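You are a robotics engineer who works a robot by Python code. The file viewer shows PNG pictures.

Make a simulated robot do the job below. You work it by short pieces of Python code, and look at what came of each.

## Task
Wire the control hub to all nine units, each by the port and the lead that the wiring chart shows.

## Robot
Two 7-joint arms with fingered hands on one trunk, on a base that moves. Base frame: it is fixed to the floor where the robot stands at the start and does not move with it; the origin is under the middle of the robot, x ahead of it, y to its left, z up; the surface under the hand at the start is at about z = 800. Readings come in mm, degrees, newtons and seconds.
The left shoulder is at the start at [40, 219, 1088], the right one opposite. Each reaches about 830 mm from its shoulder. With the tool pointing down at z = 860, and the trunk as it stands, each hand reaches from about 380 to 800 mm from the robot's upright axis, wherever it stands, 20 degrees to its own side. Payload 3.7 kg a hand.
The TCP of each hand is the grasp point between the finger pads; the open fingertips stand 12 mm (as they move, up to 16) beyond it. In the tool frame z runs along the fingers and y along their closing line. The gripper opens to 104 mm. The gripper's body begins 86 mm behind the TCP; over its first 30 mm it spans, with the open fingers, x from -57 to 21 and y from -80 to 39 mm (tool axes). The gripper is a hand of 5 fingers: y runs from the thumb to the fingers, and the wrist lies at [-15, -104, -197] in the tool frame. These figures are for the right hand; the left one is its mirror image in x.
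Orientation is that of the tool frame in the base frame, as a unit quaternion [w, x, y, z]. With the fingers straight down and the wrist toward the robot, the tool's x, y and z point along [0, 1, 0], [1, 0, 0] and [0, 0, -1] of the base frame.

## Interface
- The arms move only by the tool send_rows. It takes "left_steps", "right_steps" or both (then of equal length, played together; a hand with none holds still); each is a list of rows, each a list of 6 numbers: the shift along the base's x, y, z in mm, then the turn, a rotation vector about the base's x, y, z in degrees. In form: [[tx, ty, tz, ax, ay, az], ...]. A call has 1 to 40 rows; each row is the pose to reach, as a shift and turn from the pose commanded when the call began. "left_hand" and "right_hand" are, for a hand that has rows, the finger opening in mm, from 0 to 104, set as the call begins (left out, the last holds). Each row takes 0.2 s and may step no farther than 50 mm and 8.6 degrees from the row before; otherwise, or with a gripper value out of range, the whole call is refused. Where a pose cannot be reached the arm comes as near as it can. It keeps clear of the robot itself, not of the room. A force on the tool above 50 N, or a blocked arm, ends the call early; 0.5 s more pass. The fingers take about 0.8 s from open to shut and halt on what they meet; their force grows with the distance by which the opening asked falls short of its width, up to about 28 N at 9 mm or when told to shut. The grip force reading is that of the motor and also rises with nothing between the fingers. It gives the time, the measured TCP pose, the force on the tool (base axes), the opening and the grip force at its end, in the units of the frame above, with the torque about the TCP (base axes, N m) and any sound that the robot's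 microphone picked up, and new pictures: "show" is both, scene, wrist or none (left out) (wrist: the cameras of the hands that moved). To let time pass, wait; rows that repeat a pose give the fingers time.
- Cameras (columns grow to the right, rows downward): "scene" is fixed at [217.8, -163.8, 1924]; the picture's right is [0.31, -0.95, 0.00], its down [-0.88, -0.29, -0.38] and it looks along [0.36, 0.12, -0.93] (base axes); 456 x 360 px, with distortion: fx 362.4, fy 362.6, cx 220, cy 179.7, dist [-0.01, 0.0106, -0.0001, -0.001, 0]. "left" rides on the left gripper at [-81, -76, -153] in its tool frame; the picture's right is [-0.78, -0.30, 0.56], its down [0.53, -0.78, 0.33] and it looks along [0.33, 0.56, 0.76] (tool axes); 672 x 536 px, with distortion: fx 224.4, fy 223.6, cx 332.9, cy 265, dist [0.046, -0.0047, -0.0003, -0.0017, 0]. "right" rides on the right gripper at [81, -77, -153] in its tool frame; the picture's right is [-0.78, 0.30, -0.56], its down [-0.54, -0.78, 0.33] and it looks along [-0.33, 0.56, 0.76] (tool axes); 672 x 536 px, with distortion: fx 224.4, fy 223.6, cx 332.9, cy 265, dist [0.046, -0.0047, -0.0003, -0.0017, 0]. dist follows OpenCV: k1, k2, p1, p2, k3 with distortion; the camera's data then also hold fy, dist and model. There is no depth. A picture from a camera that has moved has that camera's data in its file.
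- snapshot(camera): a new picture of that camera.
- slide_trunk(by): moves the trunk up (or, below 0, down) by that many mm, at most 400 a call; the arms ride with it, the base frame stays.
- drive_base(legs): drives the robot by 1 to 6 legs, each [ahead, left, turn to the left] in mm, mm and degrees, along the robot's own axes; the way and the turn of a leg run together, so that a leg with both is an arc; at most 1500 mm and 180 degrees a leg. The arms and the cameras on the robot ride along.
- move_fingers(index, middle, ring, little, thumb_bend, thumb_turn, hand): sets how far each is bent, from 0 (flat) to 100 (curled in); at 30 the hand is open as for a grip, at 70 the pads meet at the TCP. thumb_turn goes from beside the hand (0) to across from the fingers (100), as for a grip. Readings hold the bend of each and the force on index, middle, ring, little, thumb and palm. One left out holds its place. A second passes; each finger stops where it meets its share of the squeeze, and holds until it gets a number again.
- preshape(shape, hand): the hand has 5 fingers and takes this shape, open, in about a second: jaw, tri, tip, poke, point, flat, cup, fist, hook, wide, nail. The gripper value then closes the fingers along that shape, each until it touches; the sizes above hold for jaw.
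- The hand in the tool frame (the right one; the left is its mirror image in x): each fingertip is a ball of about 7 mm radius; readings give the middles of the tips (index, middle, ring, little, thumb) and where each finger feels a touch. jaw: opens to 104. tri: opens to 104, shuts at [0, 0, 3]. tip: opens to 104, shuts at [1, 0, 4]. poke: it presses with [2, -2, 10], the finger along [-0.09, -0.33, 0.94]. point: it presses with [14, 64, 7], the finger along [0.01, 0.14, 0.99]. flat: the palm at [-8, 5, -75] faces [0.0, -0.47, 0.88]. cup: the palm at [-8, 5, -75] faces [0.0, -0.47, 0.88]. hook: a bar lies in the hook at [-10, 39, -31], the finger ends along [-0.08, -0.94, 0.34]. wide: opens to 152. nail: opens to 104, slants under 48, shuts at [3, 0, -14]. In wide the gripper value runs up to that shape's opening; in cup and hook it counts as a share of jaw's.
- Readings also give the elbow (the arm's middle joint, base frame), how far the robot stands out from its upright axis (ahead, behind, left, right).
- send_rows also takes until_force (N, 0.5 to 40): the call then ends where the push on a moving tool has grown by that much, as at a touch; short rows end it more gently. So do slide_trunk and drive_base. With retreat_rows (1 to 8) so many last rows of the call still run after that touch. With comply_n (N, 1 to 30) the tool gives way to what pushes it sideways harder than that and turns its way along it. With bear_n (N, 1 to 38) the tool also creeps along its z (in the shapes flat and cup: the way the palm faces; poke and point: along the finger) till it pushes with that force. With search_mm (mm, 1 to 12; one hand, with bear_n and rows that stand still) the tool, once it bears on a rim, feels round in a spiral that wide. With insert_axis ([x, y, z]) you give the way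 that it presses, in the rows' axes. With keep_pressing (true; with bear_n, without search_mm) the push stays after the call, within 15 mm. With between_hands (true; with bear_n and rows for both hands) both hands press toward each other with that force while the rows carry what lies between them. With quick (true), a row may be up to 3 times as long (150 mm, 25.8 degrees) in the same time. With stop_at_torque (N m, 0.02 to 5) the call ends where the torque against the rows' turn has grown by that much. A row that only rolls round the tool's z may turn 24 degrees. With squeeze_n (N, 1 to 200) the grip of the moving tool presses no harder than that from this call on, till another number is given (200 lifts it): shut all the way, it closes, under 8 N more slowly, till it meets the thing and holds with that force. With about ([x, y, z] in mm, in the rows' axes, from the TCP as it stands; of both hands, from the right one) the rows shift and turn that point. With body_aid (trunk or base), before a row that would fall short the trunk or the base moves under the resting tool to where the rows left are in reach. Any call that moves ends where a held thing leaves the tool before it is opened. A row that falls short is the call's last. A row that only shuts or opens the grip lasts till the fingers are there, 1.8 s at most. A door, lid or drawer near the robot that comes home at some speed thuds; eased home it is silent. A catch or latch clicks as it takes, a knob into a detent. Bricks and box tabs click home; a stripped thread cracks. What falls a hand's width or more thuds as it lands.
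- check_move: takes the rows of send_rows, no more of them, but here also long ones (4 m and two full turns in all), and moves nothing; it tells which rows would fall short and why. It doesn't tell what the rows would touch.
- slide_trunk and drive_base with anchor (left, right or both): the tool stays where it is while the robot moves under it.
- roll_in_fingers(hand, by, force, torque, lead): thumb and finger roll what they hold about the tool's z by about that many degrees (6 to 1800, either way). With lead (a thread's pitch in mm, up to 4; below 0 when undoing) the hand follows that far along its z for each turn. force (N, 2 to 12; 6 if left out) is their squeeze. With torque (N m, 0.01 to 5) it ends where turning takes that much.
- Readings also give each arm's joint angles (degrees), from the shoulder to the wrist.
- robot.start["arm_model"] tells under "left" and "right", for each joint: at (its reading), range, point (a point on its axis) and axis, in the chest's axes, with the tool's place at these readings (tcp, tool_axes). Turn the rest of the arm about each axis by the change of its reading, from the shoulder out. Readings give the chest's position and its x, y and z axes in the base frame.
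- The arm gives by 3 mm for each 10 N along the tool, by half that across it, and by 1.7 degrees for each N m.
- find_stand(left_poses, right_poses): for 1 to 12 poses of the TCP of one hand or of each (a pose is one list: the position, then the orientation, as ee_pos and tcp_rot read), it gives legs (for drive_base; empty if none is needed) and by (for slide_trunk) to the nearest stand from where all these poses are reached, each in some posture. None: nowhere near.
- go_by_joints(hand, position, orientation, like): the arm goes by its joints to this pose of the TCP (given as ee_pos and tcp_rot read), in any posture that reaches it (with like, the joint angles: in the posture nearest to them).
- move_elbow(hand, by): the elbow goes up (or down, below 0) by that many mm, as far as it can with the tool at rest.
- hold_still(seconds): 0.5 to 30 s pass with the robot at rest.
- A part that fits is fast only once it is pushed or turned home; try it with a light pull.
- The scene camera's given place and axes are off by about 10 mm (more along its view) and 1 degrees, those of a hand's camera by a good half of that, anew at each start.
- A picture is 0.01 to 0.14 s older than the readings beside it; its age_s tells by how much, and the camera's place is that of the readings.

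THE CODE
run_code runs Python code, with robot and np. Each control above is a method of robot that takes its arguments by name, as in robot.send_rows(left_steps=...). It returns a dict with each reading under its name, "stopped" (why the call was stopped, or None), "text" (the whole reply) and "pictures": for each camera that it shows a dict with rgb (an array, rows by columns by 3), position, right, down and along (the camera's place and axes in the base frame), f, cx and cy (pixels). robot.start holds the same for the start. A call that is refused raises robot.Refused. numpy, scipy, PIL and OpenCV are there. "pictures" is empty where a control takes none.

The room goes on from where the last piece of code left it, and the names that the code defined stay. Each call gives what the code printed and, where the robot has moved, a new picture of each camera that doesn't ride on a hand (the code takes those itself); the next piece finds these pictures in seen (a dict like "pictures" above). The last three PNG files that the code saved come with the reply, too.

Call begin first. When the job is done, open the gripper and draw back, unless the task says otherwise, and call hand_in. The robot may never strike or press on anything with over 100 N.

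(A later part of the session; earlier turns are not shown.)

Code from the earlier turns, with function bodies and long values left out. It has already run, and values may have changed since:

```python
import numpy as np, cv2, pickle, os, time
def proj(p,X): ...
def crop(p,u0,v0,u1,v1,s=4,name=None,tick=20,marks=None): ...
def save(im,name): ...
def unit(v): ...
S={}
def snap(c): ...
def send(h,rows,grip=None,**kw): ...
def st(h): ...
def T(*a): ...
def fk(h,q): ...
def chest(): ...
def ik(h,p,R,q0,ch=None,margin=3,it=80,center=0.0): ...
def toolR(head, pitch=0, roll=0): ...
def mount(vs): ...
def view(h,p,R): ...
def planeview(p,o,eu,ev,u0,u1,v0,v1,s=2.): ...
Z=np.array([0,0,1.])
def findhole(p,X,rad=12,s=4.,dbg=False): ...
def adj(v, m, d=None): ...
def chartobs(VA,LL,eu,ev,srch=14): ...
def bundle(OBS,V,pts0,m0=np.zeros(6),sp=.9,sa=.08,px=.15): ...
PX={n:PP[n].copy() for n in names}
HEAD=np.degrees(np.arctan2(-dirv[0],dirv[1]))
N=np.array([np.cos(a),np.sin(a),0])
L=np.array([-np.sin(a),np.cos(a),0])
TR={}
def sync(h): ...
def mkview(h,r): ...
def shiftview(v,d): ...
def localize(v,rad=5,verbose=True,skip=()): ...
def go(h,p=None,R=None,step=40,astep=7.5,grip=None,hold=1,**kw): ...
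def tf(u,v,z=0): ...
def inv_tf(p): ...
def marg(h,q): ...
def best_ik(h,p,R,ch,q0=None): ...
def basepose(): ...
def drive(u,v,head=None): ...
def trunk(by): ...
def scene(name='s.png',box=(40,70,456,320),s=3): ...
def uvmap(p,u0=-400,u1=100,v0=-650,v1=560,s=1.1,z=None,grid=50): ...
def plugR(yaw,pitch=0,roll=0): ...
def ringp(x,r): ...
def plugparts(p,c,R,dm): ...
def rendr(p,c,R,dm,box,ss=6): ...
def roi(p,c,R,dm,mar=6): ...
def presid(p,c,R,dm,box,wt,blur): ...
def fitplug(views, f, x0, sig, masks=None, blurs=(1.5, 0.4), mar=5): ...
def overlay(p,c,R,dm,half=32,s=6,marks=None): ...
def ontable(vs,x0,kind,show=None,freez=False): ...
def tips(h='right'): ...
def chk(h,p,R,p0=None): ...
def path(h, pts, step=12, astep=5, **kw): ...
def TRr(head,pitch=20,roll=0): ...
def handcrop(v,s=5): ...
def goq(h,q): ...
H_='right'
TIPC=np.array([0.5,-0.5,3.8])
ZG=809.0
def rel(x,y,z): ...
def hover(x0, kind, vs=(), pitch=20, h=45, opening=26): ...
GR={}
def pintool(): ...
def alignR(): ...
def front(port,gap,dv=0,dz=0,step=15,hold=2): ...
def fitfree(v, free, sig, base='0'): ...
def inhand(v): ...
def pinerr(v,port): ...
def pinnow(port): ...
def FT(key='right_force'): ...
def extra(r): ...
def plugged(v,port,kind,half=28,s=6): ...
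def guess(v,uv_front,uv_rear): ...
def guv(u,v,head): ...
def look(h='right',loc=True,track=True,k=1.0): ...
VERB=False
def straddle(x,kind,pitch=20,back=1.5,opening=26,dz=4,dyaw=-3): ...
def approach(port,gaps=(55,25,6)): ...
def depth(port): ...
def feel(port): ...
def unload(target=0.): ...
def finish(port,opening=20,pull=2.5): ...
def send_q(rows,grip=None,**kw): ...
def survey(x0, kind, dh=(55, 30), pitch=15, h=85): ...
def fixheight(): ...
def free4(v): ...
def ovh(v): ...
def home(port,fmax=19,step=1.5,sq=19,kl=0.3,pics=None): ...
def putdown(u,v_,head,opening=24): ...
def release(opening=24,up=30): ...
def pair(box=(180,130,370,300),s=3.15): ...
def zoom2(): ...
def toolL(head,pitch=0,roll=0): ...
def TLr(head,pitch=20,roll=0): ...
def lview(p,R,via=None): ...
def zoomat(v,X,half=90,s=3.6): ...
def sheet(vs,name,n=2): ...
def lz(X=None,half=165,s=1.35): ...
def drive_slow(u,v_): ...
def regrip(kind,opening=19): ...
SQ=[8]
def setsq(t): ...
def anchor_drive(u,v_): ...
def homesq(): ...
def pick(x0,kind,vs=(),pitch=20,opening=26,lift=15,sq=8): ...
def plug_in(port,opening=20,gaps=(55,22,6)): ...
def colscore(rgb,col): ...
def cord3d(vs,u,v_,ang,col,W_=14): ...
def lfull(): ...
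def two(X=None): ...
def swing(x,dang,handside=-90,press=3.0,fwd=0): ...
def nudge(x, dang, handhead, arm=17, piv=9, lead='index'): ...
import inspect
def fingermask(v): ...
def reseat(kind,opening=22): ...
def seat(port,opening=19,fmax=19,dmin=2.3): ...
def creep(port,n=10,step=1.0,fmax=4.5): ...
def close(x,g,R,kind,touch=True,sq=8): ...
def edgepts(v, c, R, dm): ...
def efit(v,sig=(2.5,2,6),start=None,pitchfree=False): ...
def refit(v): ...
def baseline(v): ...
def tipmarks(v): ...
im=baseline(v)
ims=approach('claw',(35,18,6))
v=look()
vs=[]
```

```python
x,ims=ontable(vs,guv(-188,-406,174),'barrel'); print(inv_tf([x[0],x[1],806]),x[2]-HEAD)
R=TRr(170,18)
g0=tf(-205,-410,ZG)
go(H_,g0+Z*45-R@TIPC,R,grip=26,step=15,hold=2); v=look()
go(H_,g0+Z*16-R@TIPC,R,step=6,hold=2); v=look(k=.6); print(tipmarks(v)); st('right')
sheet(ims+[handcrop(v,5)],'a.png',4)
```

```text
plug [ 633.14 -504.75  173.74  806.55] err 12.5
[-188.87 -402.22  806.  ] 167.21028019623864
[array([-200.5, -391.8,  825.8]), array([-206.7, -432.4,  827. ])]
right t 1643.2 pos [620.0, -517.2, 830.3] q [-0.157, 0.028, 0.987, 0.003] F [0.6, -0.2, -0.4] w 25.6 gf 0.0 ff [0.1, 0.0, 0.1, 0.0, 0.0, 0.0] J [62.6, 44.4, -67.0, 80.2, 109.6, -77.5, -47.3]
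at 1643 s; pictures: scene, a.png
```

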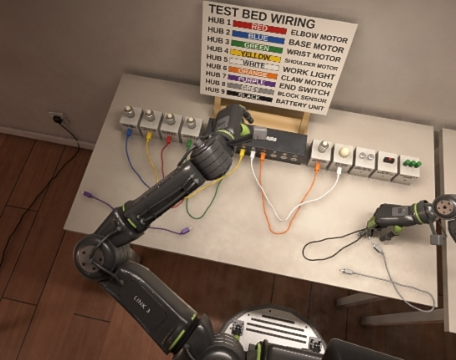

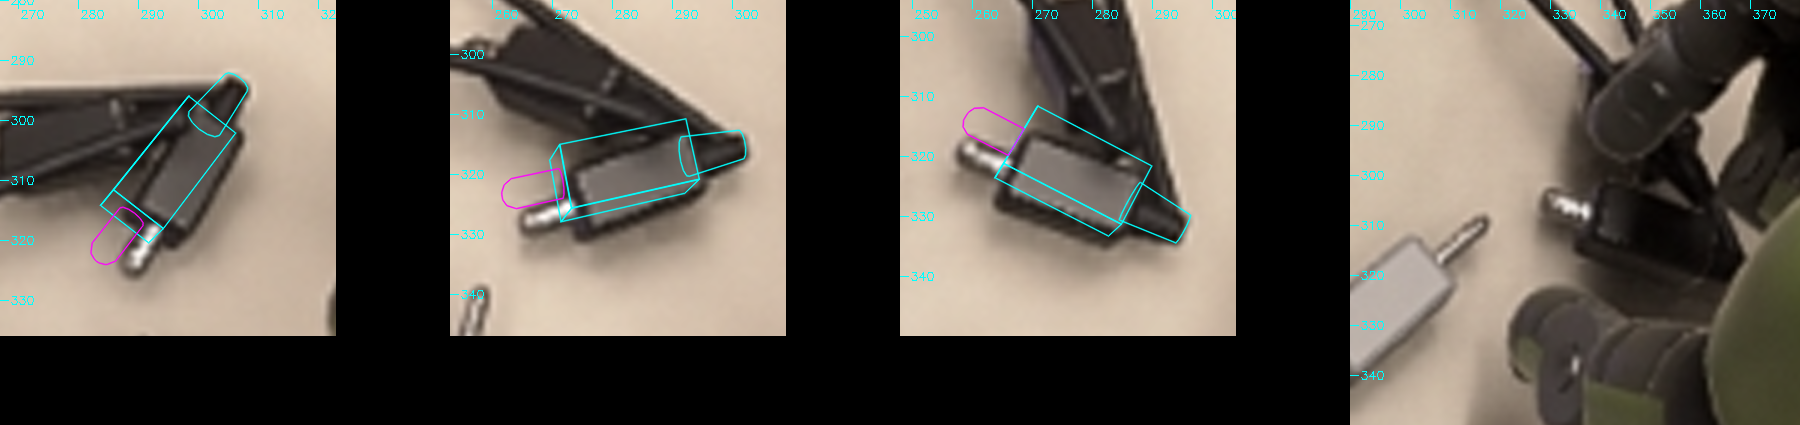

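```python
g1=tf(-210,-409.5,ZG)
go(H_,g1+Z*14-R@TIPC,R,step=4,hold=1); go(H_,g1+Z*5-R@TIPC,R,step=3,hold=1)
r=send_q([[0,0,-i*.8,0,0,0] for i in range(1,13)],until_force=2.0); v=look(); print(tipmarks(v)); ims=[handcrop(v,4)]
z=(v['tp']+v['tR']@TIPC)[2]
if z<811.5:
    path(H_,[(tf(-200,-410.5,z+1)-R@TIPC,R),(tf(-188,-411,z+1)-R@TIPC,R)],step=2.5,until_force=5)
    v=look(); print(tipmarks(v),S['right_finger forces']); ims.append(handcrop(v,4))
sheet(ims+[uvmap(v,-270,-130,-470,-310,3,806,20)],'a.png',3)
```

```text
[array([-205.1, -388.2,  810.5]), array([-211.3, -429.3,  811.7])]
[array([-185.3, -390.4,  811.8]), array([-191.1, -431.1,  813.4])] [0.1, 0.0, 0.1, 0.0, 0.1, 0.1]
at 1649 s; pictures: scene, a.png
```

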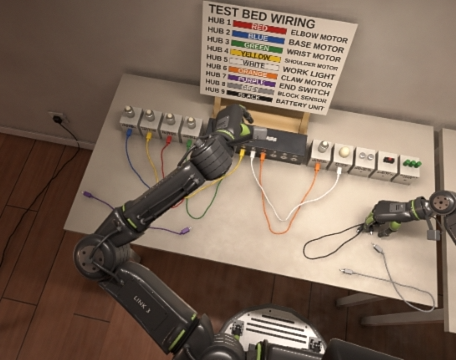

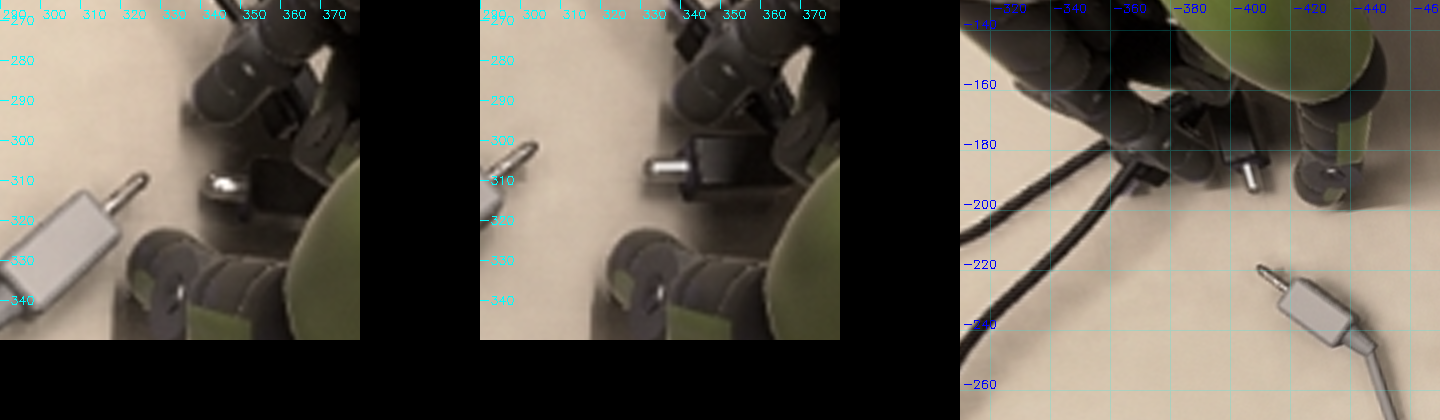

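```python
ti,tt=tips(); Pi=v['tp']+v['tR']@ti; Pi[2]=810.5
path(H_,[(Pi-TRr(h,18)@ti,TRr(h,18)) for h in (180,190,202)],step=4,astep=4)
v=look(); print(tipmarks(v),S['right_finger forces']); st('right')
sheet([handcrop(v,6),uvmap(v,-230,-130,-460,-330,5,806,20)],'a.png',3)
```

```text
[array([-185.4, -389.8,  809.7]), array([-169. , -427.5,  811.2])] [0.1, 0.0, 0.1, 0.1, 0.0, 0.1]
right t 1651.6 pos [645.8, -510.9, 814.1] q [-0.15, -0.242, 0.958, -0.038] F [0.7, -0.3, 0.1] w 26.4 gf 0.0 ff [0.1, 0.0, 0.1, 0.1, 0.0, 0.1] J [69.3, 25.8, -71.3, 51.8, 107.9, -99.7, -80.6]
at 1652 s; pictures: scene, a.png
```

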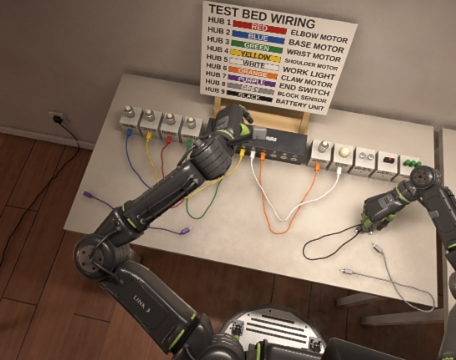

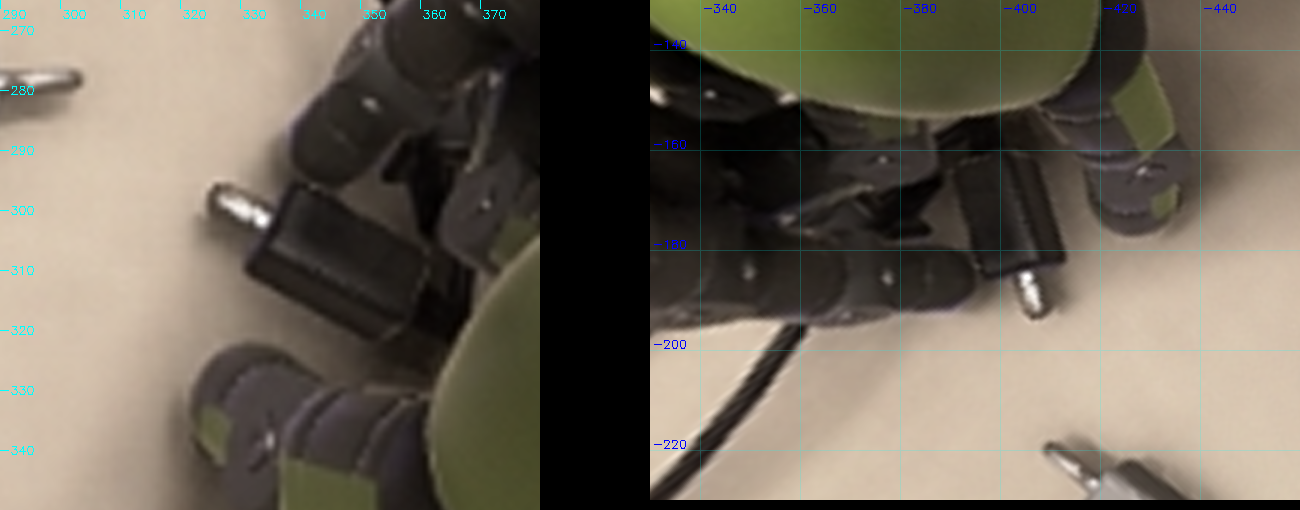

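```python
R=TRr(202,18)
go(H_,TR[H_][0]-R[:,0]*np.array([1,1,0])*2.5+np.cross(Z,R[:,0])*(-2),None,step=2,hold=0)
SQ[0]=8; send(H_,[[0]*6]*8,0,squeeze_n=8); setsq(10); v=look(); ims=[handcrop(v,5)]; print(S['right_width'],tips())
go(H_,TR[H_][0]+Z*30,None,step=6,hold=1); v=look(); ims.append(handcrop(v,5)); print(S['right_width'],S['right_finger forces'])
sheet(ims,'a.png',3)
```

```text
squeeze asked 10.38961038961039 got 10.2 10.2
7.6 (array([2.4, 8.3, 3.4]), array([  1.1, -13.6,   2.9]))
7.6 [10.1, 0.0, 0.0, 0.0, 10.2, 0.0]
at 1657 s; pictures: scene, a.png
```

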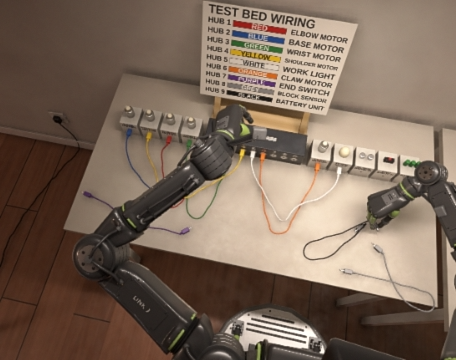

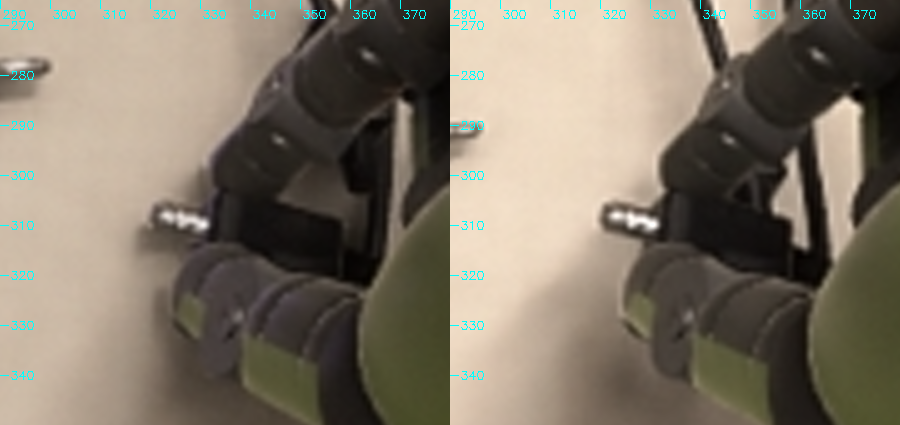

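```python
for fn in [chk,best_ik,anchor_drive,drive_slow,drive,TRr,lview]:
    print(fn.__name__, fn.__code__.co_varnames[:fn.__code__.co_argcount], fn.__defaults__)
setsq(12)
path(H_,[(tf(-185,-405,900),TRr(195,20)),(tf(-215,-375,1000),TRr(150,28)),(tf(-240,-345,1080),TRr(105,38))],step=12,astep=4)
v=look(); st('right'); sheet([handcrop(v,4),cv2.resize(v['rgb'],None,fx=1,fy=1)],'a.png',2)
```

```text
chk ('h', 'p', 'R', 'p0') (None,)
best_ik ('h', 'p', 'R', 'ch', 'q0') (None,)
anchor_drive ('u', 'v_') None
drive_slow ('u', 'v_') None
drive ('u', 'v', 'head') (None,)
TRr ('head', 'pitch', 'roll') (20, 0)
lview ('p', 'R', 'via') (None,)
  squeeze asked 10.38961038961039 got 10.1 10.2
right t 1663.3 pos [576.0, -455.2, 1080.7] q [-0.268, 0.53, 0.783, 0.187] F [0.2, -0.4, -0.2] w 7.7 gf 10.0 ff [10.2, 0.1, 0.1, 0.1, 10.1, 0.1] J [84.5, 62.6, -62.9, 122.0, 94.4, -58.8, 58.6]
at 1663 s; pictures: scene, a.png
```

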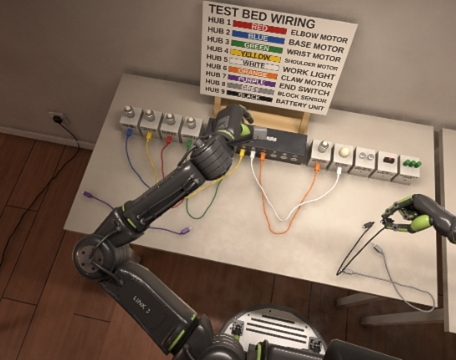

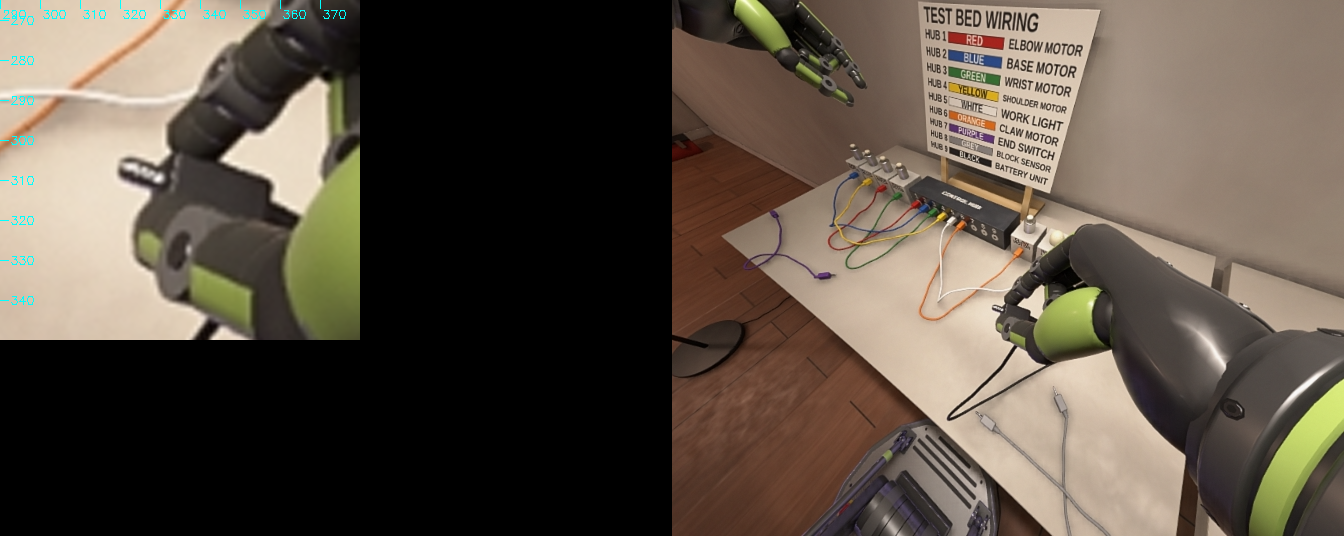

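```python
anchor_drive(-735,-60); look()
ok=path(H_,[(tf(-250,-325,1180),TRr(80,52)),(tf(-255,-305,1300),TRr(60,72)),(tf(-260,-290,1400),TRr(50,90))],step=11,astep=3.5)
print(ok); robot.hold_still(seconds=2); v=look(loc=False); st('right'); 
vl=robot.snapshot(camera='left')['pictures']['left']
sheet([v['rgb'],vl['rgb']],'a.png',2)
```

```text
base None [-739.02  -55.01    0.  ] hand [-240.47 -340.01 1079.9 ]
True
right t 1675.3 pos [549.9, -405.6, 1401.0] q [-0.335, 0.624, 0.334, 0.622] F [-0.4, -0.3, -1.5] w 7.7 gf 10.4 ff [10.2, 0.0, 0.0, 0.0, 10.3, 0.0] J [101.7, 65.7, -46.0, 115.8, 63.5, -65.2, 129.9]
at 1679 s; pictures: scene, a.png
```

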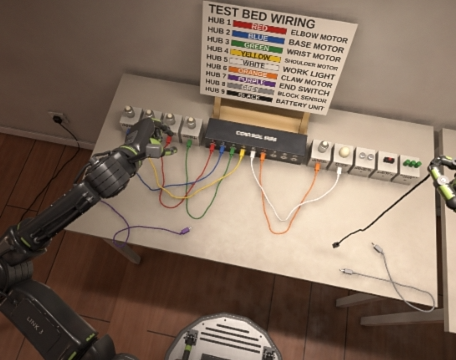

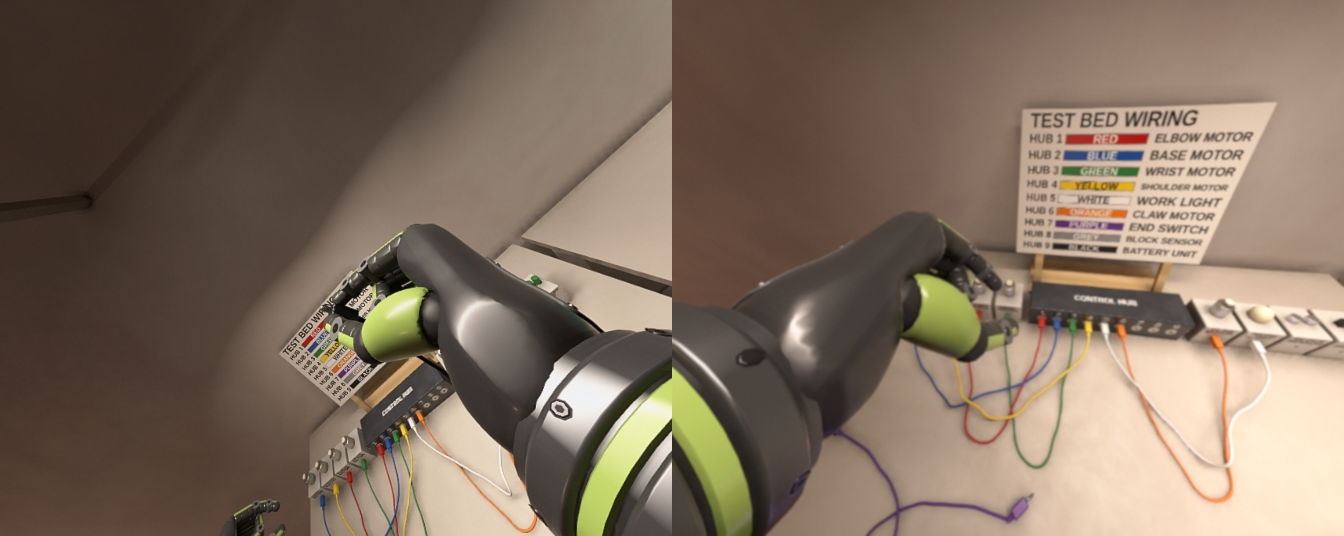

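```python
def tailz(px,uv):
    sc=robot.snapshot(camera='scene')['pictures']['scene']
    return sc
R=TRr(50,90)
ok=path(H_,[(tf(-265,-280,1415),R)],step=6); 
drive_slow(-745,170); look(loc=False); sync('right'); print(inv_tf(TR[H_][0]))
ok=path(H_,[(tf(-292,-45,1410),R)],step=7); robot.hold_still(seconds=3); st('right')
sc=robot.snapshot(camera='scene')['pictures']['scene']
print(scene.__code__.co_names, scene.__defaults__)
save(cv2.resize(sc['rgb'],None,fx=3,fy=3,interpolation=cv2.INTER_CUBIC),'a.png')
```

```text
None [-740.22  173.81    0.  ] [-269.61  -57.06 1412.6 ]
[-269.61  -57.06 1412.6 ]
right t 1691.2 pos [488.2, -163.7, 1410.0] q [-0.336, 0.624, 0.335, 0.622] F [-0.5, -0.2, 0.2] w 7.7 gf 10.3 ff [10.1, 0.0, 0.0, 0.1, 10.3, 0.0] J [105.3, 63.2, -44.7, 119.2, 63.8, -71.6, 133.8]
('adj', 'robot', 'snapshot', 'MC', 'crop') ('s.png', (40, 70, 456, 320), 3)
at 1695 s; pictures: scene, a.png
```

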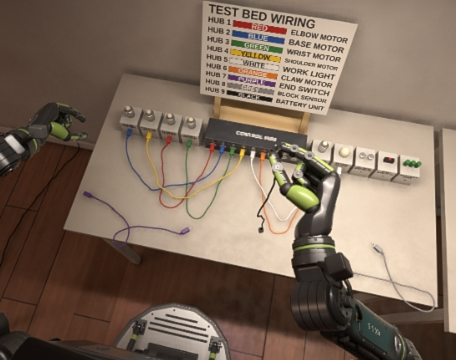

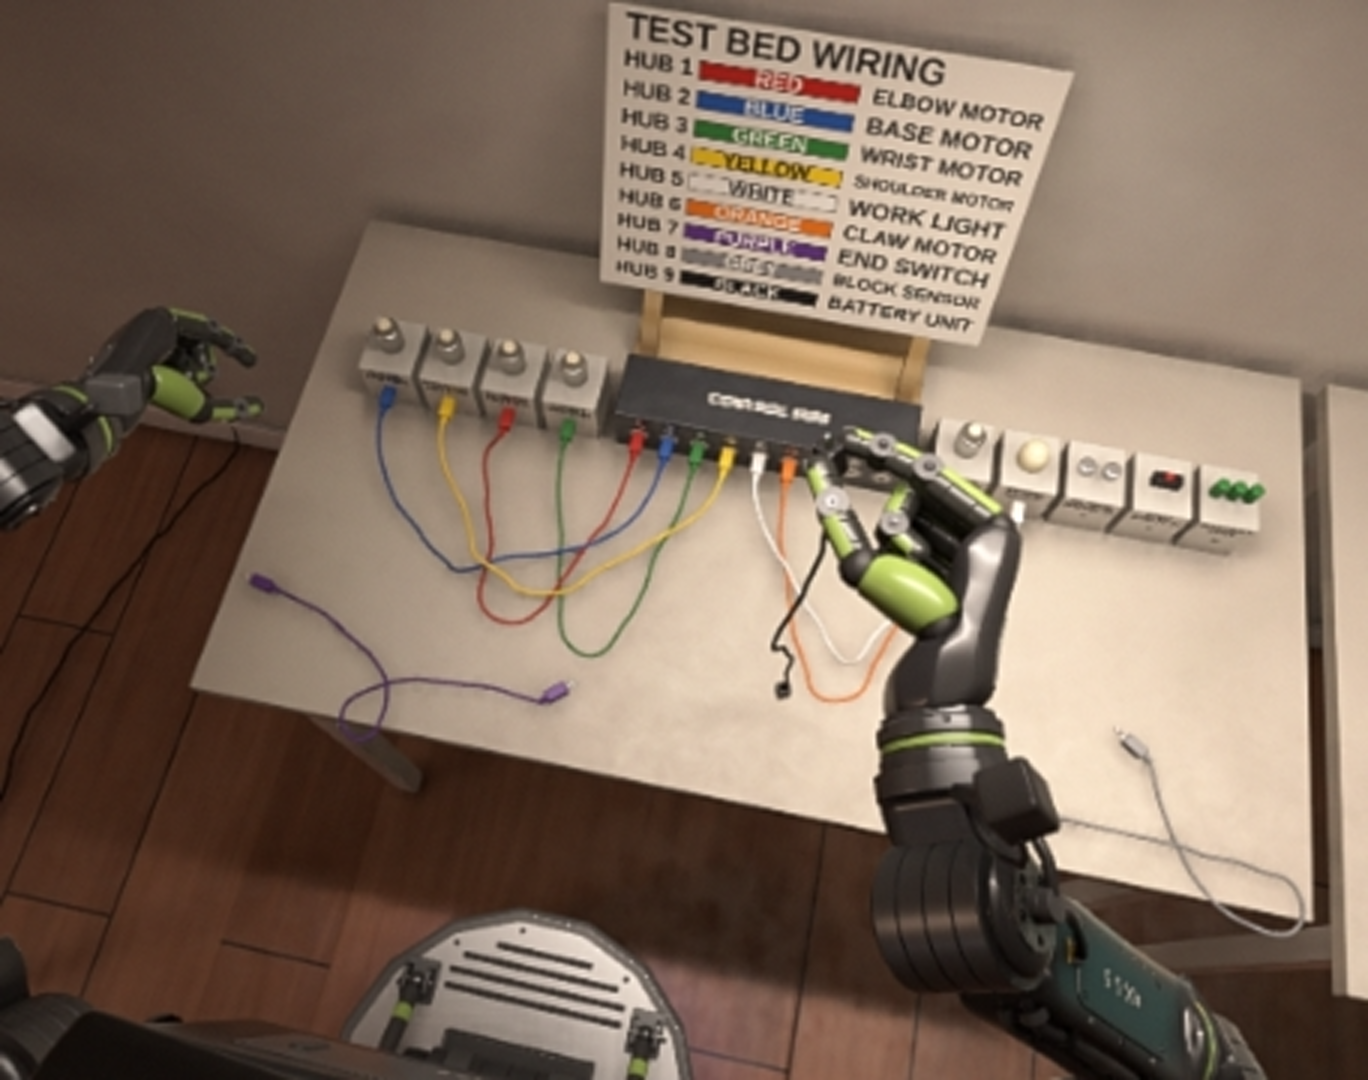

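```python
d=unit(tf(-110,-495,0)-tf(-292,-45,0))
p0=tf(-292,-45,0)
path(H_,[(p0+Z*1385,R),(p0+d*10+Z*1362,R)],step=5); robot.hold_still(seconds=1)
s1=robot.snapshot(camera='scene')['pictures']['scene']
path(H_,[(p0+d*60+Z*1332,R),(p0+d*140+Z*1270,TRr(45,80))],step=7,astep=3); robot.hold_still(seconds=1)
s2=robot.snapshot(camera='scene')['pictures']['scene']
sheet([crop(s,200,140,400,300,4,tick=0) for s in (s1,s2)],'a.png',2); st('right')
```

```text
right t 1704.7 pos [555.5, -286.4, 1270.8] q [-0.282, 0.689, 0.334, 0.578] F [0.9, 0.2, -0.1] w 8.5 gf 10.3 ff [9.9, 0.1, 0.0, 0.1, 10.0, 0.0] J [81.8, 87.2, -48.1, 117.1, 69.2, -45.2, 116.1]
at 1707 s; pictures: scene, a.png
```

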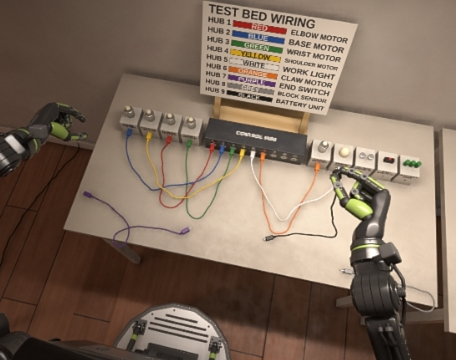

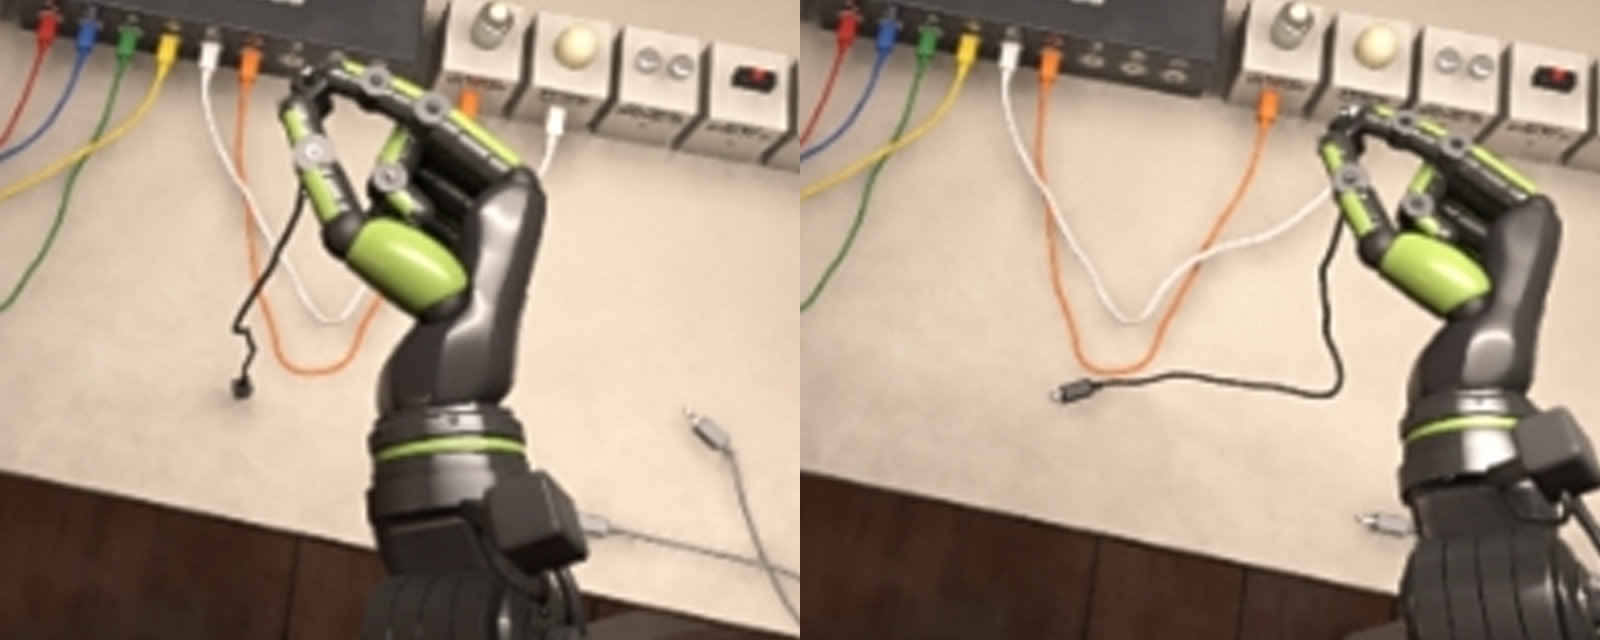

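```python
path(H_,[(tf(-205,-265,1170),TRr(40,62))],step=10,astep=3.5)
anchor_drive(-668,-140); look()
path(H_,[(tf(-165,-365,1050),TRr(20,40)),(tf(-130,-450,930),TRr(0,25)),(tf(-112,-492,860),TRr(-15,20))],step=11,astep=3.5)
v=look(); im0=handcrop(v,4)
v=putdown(-110,-495,-20); im1=handcrop(v,4)
release(26,50); go(H_,tf(-135,-500,895),TRr(30,15)); v=look(); vs=[v]
sheet([im0,im1,uvmap(v,-260,0,-600,-350,2,806,50)],'a.png',3)
```

```text
base None [-668.69 -143.27    0.  ] hand [-203.37 -265.54 1171.4 ]
  put z 810.6171239880176
at 1739 s; pictures: scene, a.png
```

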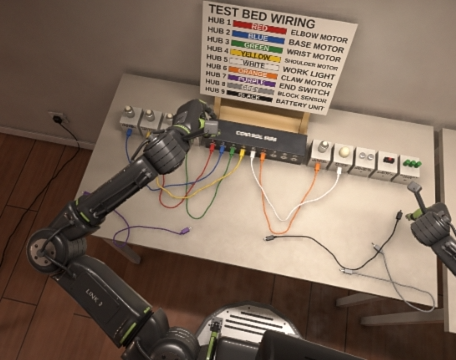

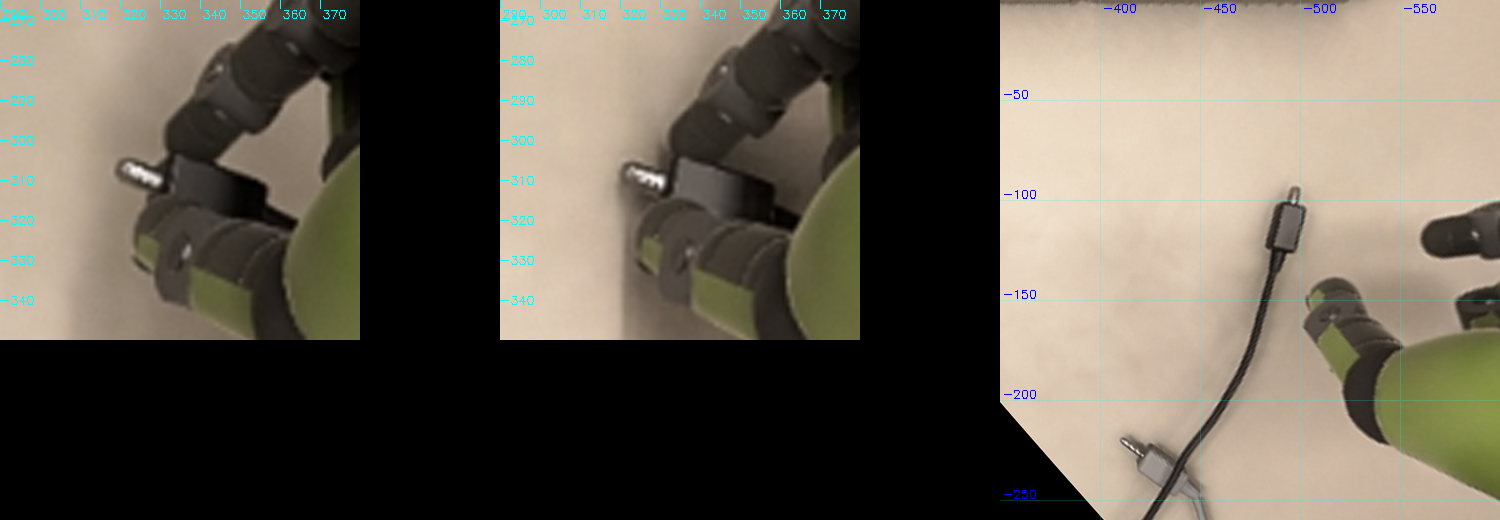

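```python
go(H_,tf(-145,-495,885),TRr(10,15)); vs.append(look())
go(H_,tf(-125,-520,885),TRr(60,15)); vs.append(look())
x,ims=ontable(vs,guv(-114,-493,-10),'barrel',freez=True); print(inv_tf([x[0],x[1],x[3]]),x[2]-HEAD); sheet(ims,'a.png',3)
ok=pick(x[:3],'barrel',vs,opening=24,lift=12); print(ok)
```

```text
plug [ 718.4  -586.29   -9.09  804.88] err 4.8
[-113.42 -492.93  804.88] -15.617547045954634
  plug [ 718.17 -586.05   -8.92  805.41] err 5.8
  straddle: plug moved by [ 0.35 -0.61] err 7.4 hand off [-1.28 -0.59  0.14] ff [0.0, 0.1, 0.0, 0.0, 0.0, 0.0]
  touch z 809.1 ff [0.5, 0.0, 0.1, 0.0, 0.0, 0.1]
  closed w 7.9 ff [3.8, 0.1, 0.0, 0.0, 4.0, 0.0] plug [ 719.54 -584.96   -7.29] in tool [-0.11 -1.68  6.99] [ 0.94 -0.08  0.34] err 8.0 tips (array([1.6, 9.6, 3.8]), array([  0.4, -13.7,   3. ]))
  squeeze asked 16.410256410256412 got 7.2 7.4
  height fix 0.2
  squeeze asked 16.410256410256412 got 7.1 7.1
  baseline [-1.86  1.07  1.4 ] 0.62 c [-0.5  -0.97  6.54] tips [0.6 8.7 3.8] [  0.6 -13.8   3.3]
True
at 1754 s; pictures: scene, a.png, p.png
```

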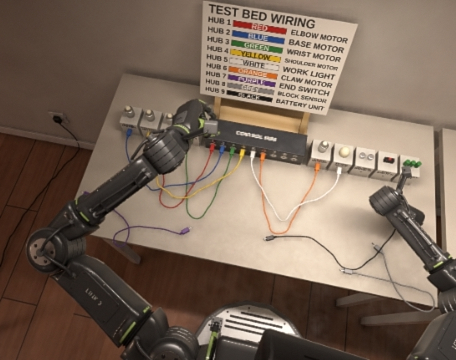

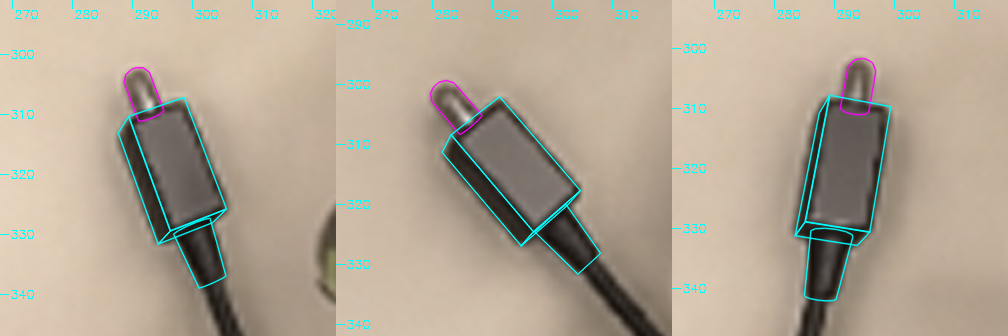

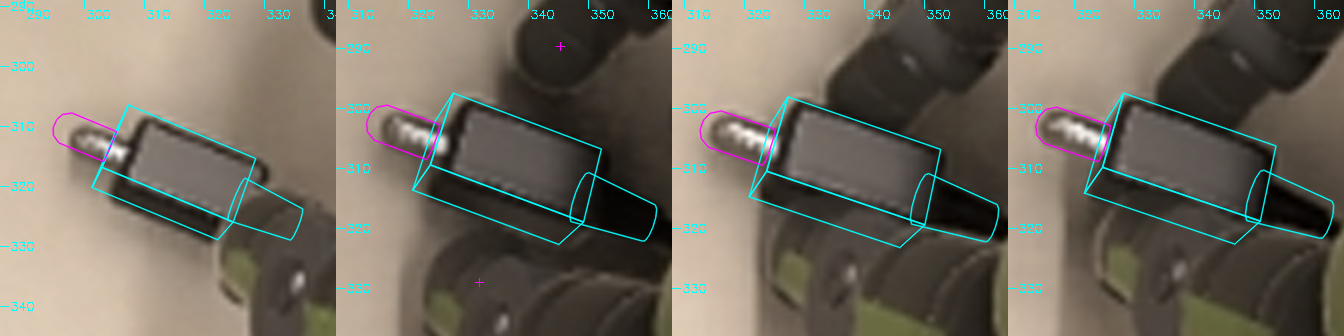

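```python
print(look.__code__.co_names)
def marks(v,port,s=7,half=45):
    P=inv_tf(PX[port]); pts=[PX[port]]+[tf(0,P[1]+a,z) for a in (-31,31) for z in (800,872)]
    uv=proj(v,np.array(pts)); c=uv[0]; x0,y0=int(c[0]-half),int(c[1]-half)
    im=cv2.resize(v['rgb'][y0:y0+2*half,x0:x0+2*half],None,fx=s,fy=s,interpolation=cv2.INTER_CUBIC)
    for q in uv: cv2.drawMarker(im,(int((q[0]-x0+.5)*s),int((q[1]-y0+.5)*s)),(0,255,255),cv2.MARKER_CROSS,14,1)
    return im
ims=[]
for gp in (75,45):
    front('battery',gp); v=look(k=.7); ims.append(marks(v,'battery')); refit(v); print(pinerr(v,'battery'),pinnow('battery'))
sheet(ims,'a.png',2); save(v['rgb'],'b.png')
```

```text
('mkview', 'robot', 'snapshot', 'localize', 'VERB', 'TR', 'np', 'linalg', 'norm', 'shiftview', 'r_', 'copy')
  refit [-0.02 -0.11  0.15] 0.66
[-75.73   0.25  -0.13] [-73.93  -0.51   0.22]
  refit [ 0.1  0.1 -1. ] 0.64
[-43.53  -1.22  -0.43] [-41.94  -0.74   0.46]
at 1756 s; pictures: scene, a.png, b.png
```

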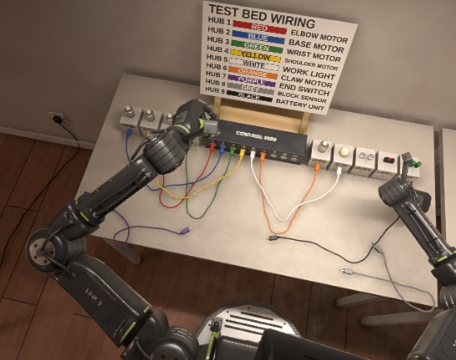

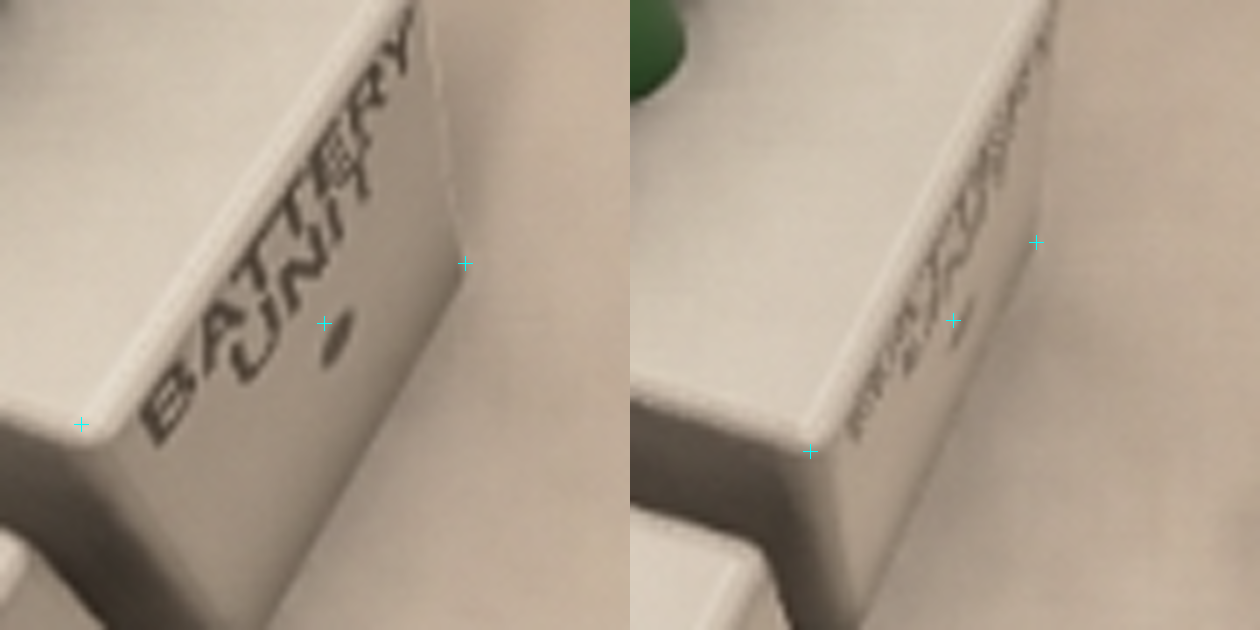

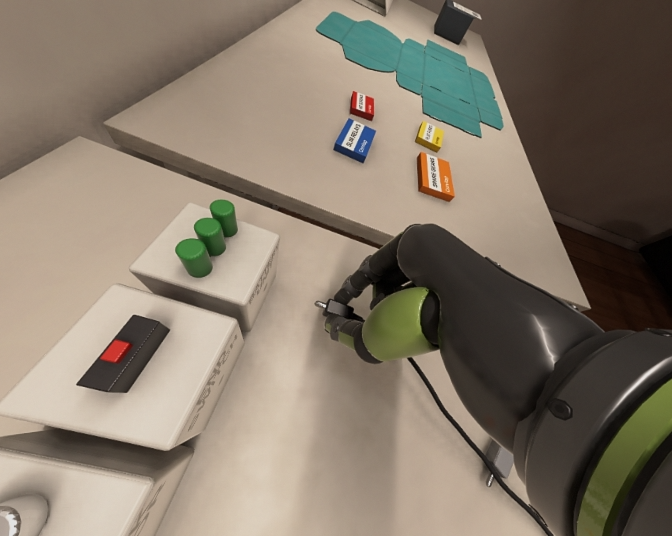

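```python
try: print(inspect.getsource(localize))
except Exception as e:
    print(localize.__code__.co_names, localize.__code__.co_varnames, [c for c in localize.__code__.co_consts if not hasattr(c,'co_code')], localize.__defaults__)
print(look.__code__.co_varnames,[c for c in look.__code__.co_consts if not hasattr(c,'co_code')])
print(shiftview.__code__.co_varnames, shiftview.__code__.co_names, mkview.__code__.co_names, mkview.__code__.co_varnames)
print(v.keys()); print(VERB)
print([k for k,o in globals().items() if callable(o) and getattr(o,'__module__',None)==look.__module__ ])
```

```text
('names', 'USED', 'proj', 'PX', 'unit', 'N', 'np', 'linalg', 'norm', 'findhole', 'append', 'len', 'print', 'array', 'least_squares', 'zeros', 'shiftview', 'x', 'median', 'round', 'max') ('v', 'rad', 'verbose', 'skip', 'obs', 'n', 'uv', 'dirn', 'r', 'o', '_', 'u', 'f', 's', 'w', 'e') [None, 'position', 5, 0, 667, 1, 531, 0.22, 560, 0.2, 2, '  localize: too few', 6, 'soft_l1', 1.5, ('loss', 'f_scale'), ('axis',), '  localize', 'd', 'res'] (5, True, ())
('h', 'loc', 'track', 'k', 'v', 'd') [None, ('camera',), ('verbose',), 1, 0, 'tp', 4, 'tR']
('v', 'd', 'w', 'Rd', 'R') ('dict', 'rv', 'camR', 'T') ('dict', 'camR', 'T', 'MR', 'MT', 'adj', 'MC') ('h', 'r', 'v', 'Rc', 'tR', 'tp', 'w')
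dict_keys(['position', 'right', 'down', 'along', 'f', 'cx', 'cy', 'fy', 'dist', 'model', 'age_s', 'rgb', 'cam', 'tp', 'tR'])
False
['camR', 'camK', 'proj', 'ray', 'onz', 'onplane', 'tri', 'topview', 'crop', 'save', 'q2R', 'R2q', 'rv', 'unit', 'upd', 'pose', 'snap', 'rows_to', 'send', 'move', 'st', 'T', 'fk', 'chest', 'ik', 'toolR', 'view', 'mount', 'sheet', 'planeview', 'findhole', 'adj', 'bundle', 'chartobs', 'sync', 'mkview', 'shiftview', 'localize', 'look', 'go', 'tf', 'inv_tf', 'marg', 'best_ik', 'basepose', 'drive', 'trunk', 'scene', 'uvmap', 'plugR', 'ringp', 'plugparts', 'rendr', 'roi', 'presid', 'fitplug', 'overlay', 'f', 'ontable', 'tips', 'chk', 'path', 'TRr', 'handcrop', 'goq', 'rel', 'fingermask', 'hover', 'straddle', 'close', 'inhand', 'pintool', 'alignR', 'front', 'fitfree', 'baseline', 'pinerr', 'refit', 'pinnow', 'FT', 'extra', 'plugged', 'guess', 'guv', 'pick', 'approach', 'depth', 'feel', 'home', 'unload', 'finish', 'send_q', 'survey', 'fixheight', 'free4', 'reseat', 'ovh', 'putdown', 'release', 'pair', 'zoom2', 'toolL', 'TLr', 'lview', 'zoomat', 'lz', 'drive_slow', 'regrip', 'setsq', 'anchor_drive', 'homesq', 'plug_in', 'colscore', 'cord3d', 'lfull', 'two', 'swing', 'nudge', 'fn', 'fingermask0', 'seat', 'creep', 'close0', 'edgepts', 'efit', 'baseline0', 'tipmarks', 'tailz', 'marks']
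at 1756 s; pictures: none, as the robot has not moved
```

```python
VERB=True
RV=[]
for vv_,hd in ((-492,45),(-470,62),(-430,62)):
    path(H_,[(tf(-100,vv_,848),TRr(hd,20))],step=10,astep=4); send(H_,[[0]*6]*2); RV.append(look())
def ortho(v,v0,v1,z0=800,z1=875,s=3):
    vv,zz=np.meshgrid(np.arange(v1,v0,-1/s),np.arange(z1,z0,-1/s))
    X=tf(0,0,0)+vv.reshape(-1,1)*L+zz.reshape(-1,1)*Z
    uv=proj(v,X).astype(np.float32).reshape(*vv.shape,2)
    return cv2.remap(v['rgb'],uv[...,0],uv[...,1],cv2.INTER_CUBIC)
sheet([ortho(p,-540,-40) for p in RV],'a.png',1)
```

```text
localize 3 d [ 2.06  0.52  0.05 -0.02 -0.02  0.01] res 0.07 0.1
  localize 3 d [ 1.21 -0.31 -0.5  -0.03 -0.01  0.01] res 0.06 0.08
  localize 3 d [ 1.93 -0.25  1.59 -0.06 -0.03  0.06] res 0.1 0.11
at 1763 s; pictures: scene, a.png
```

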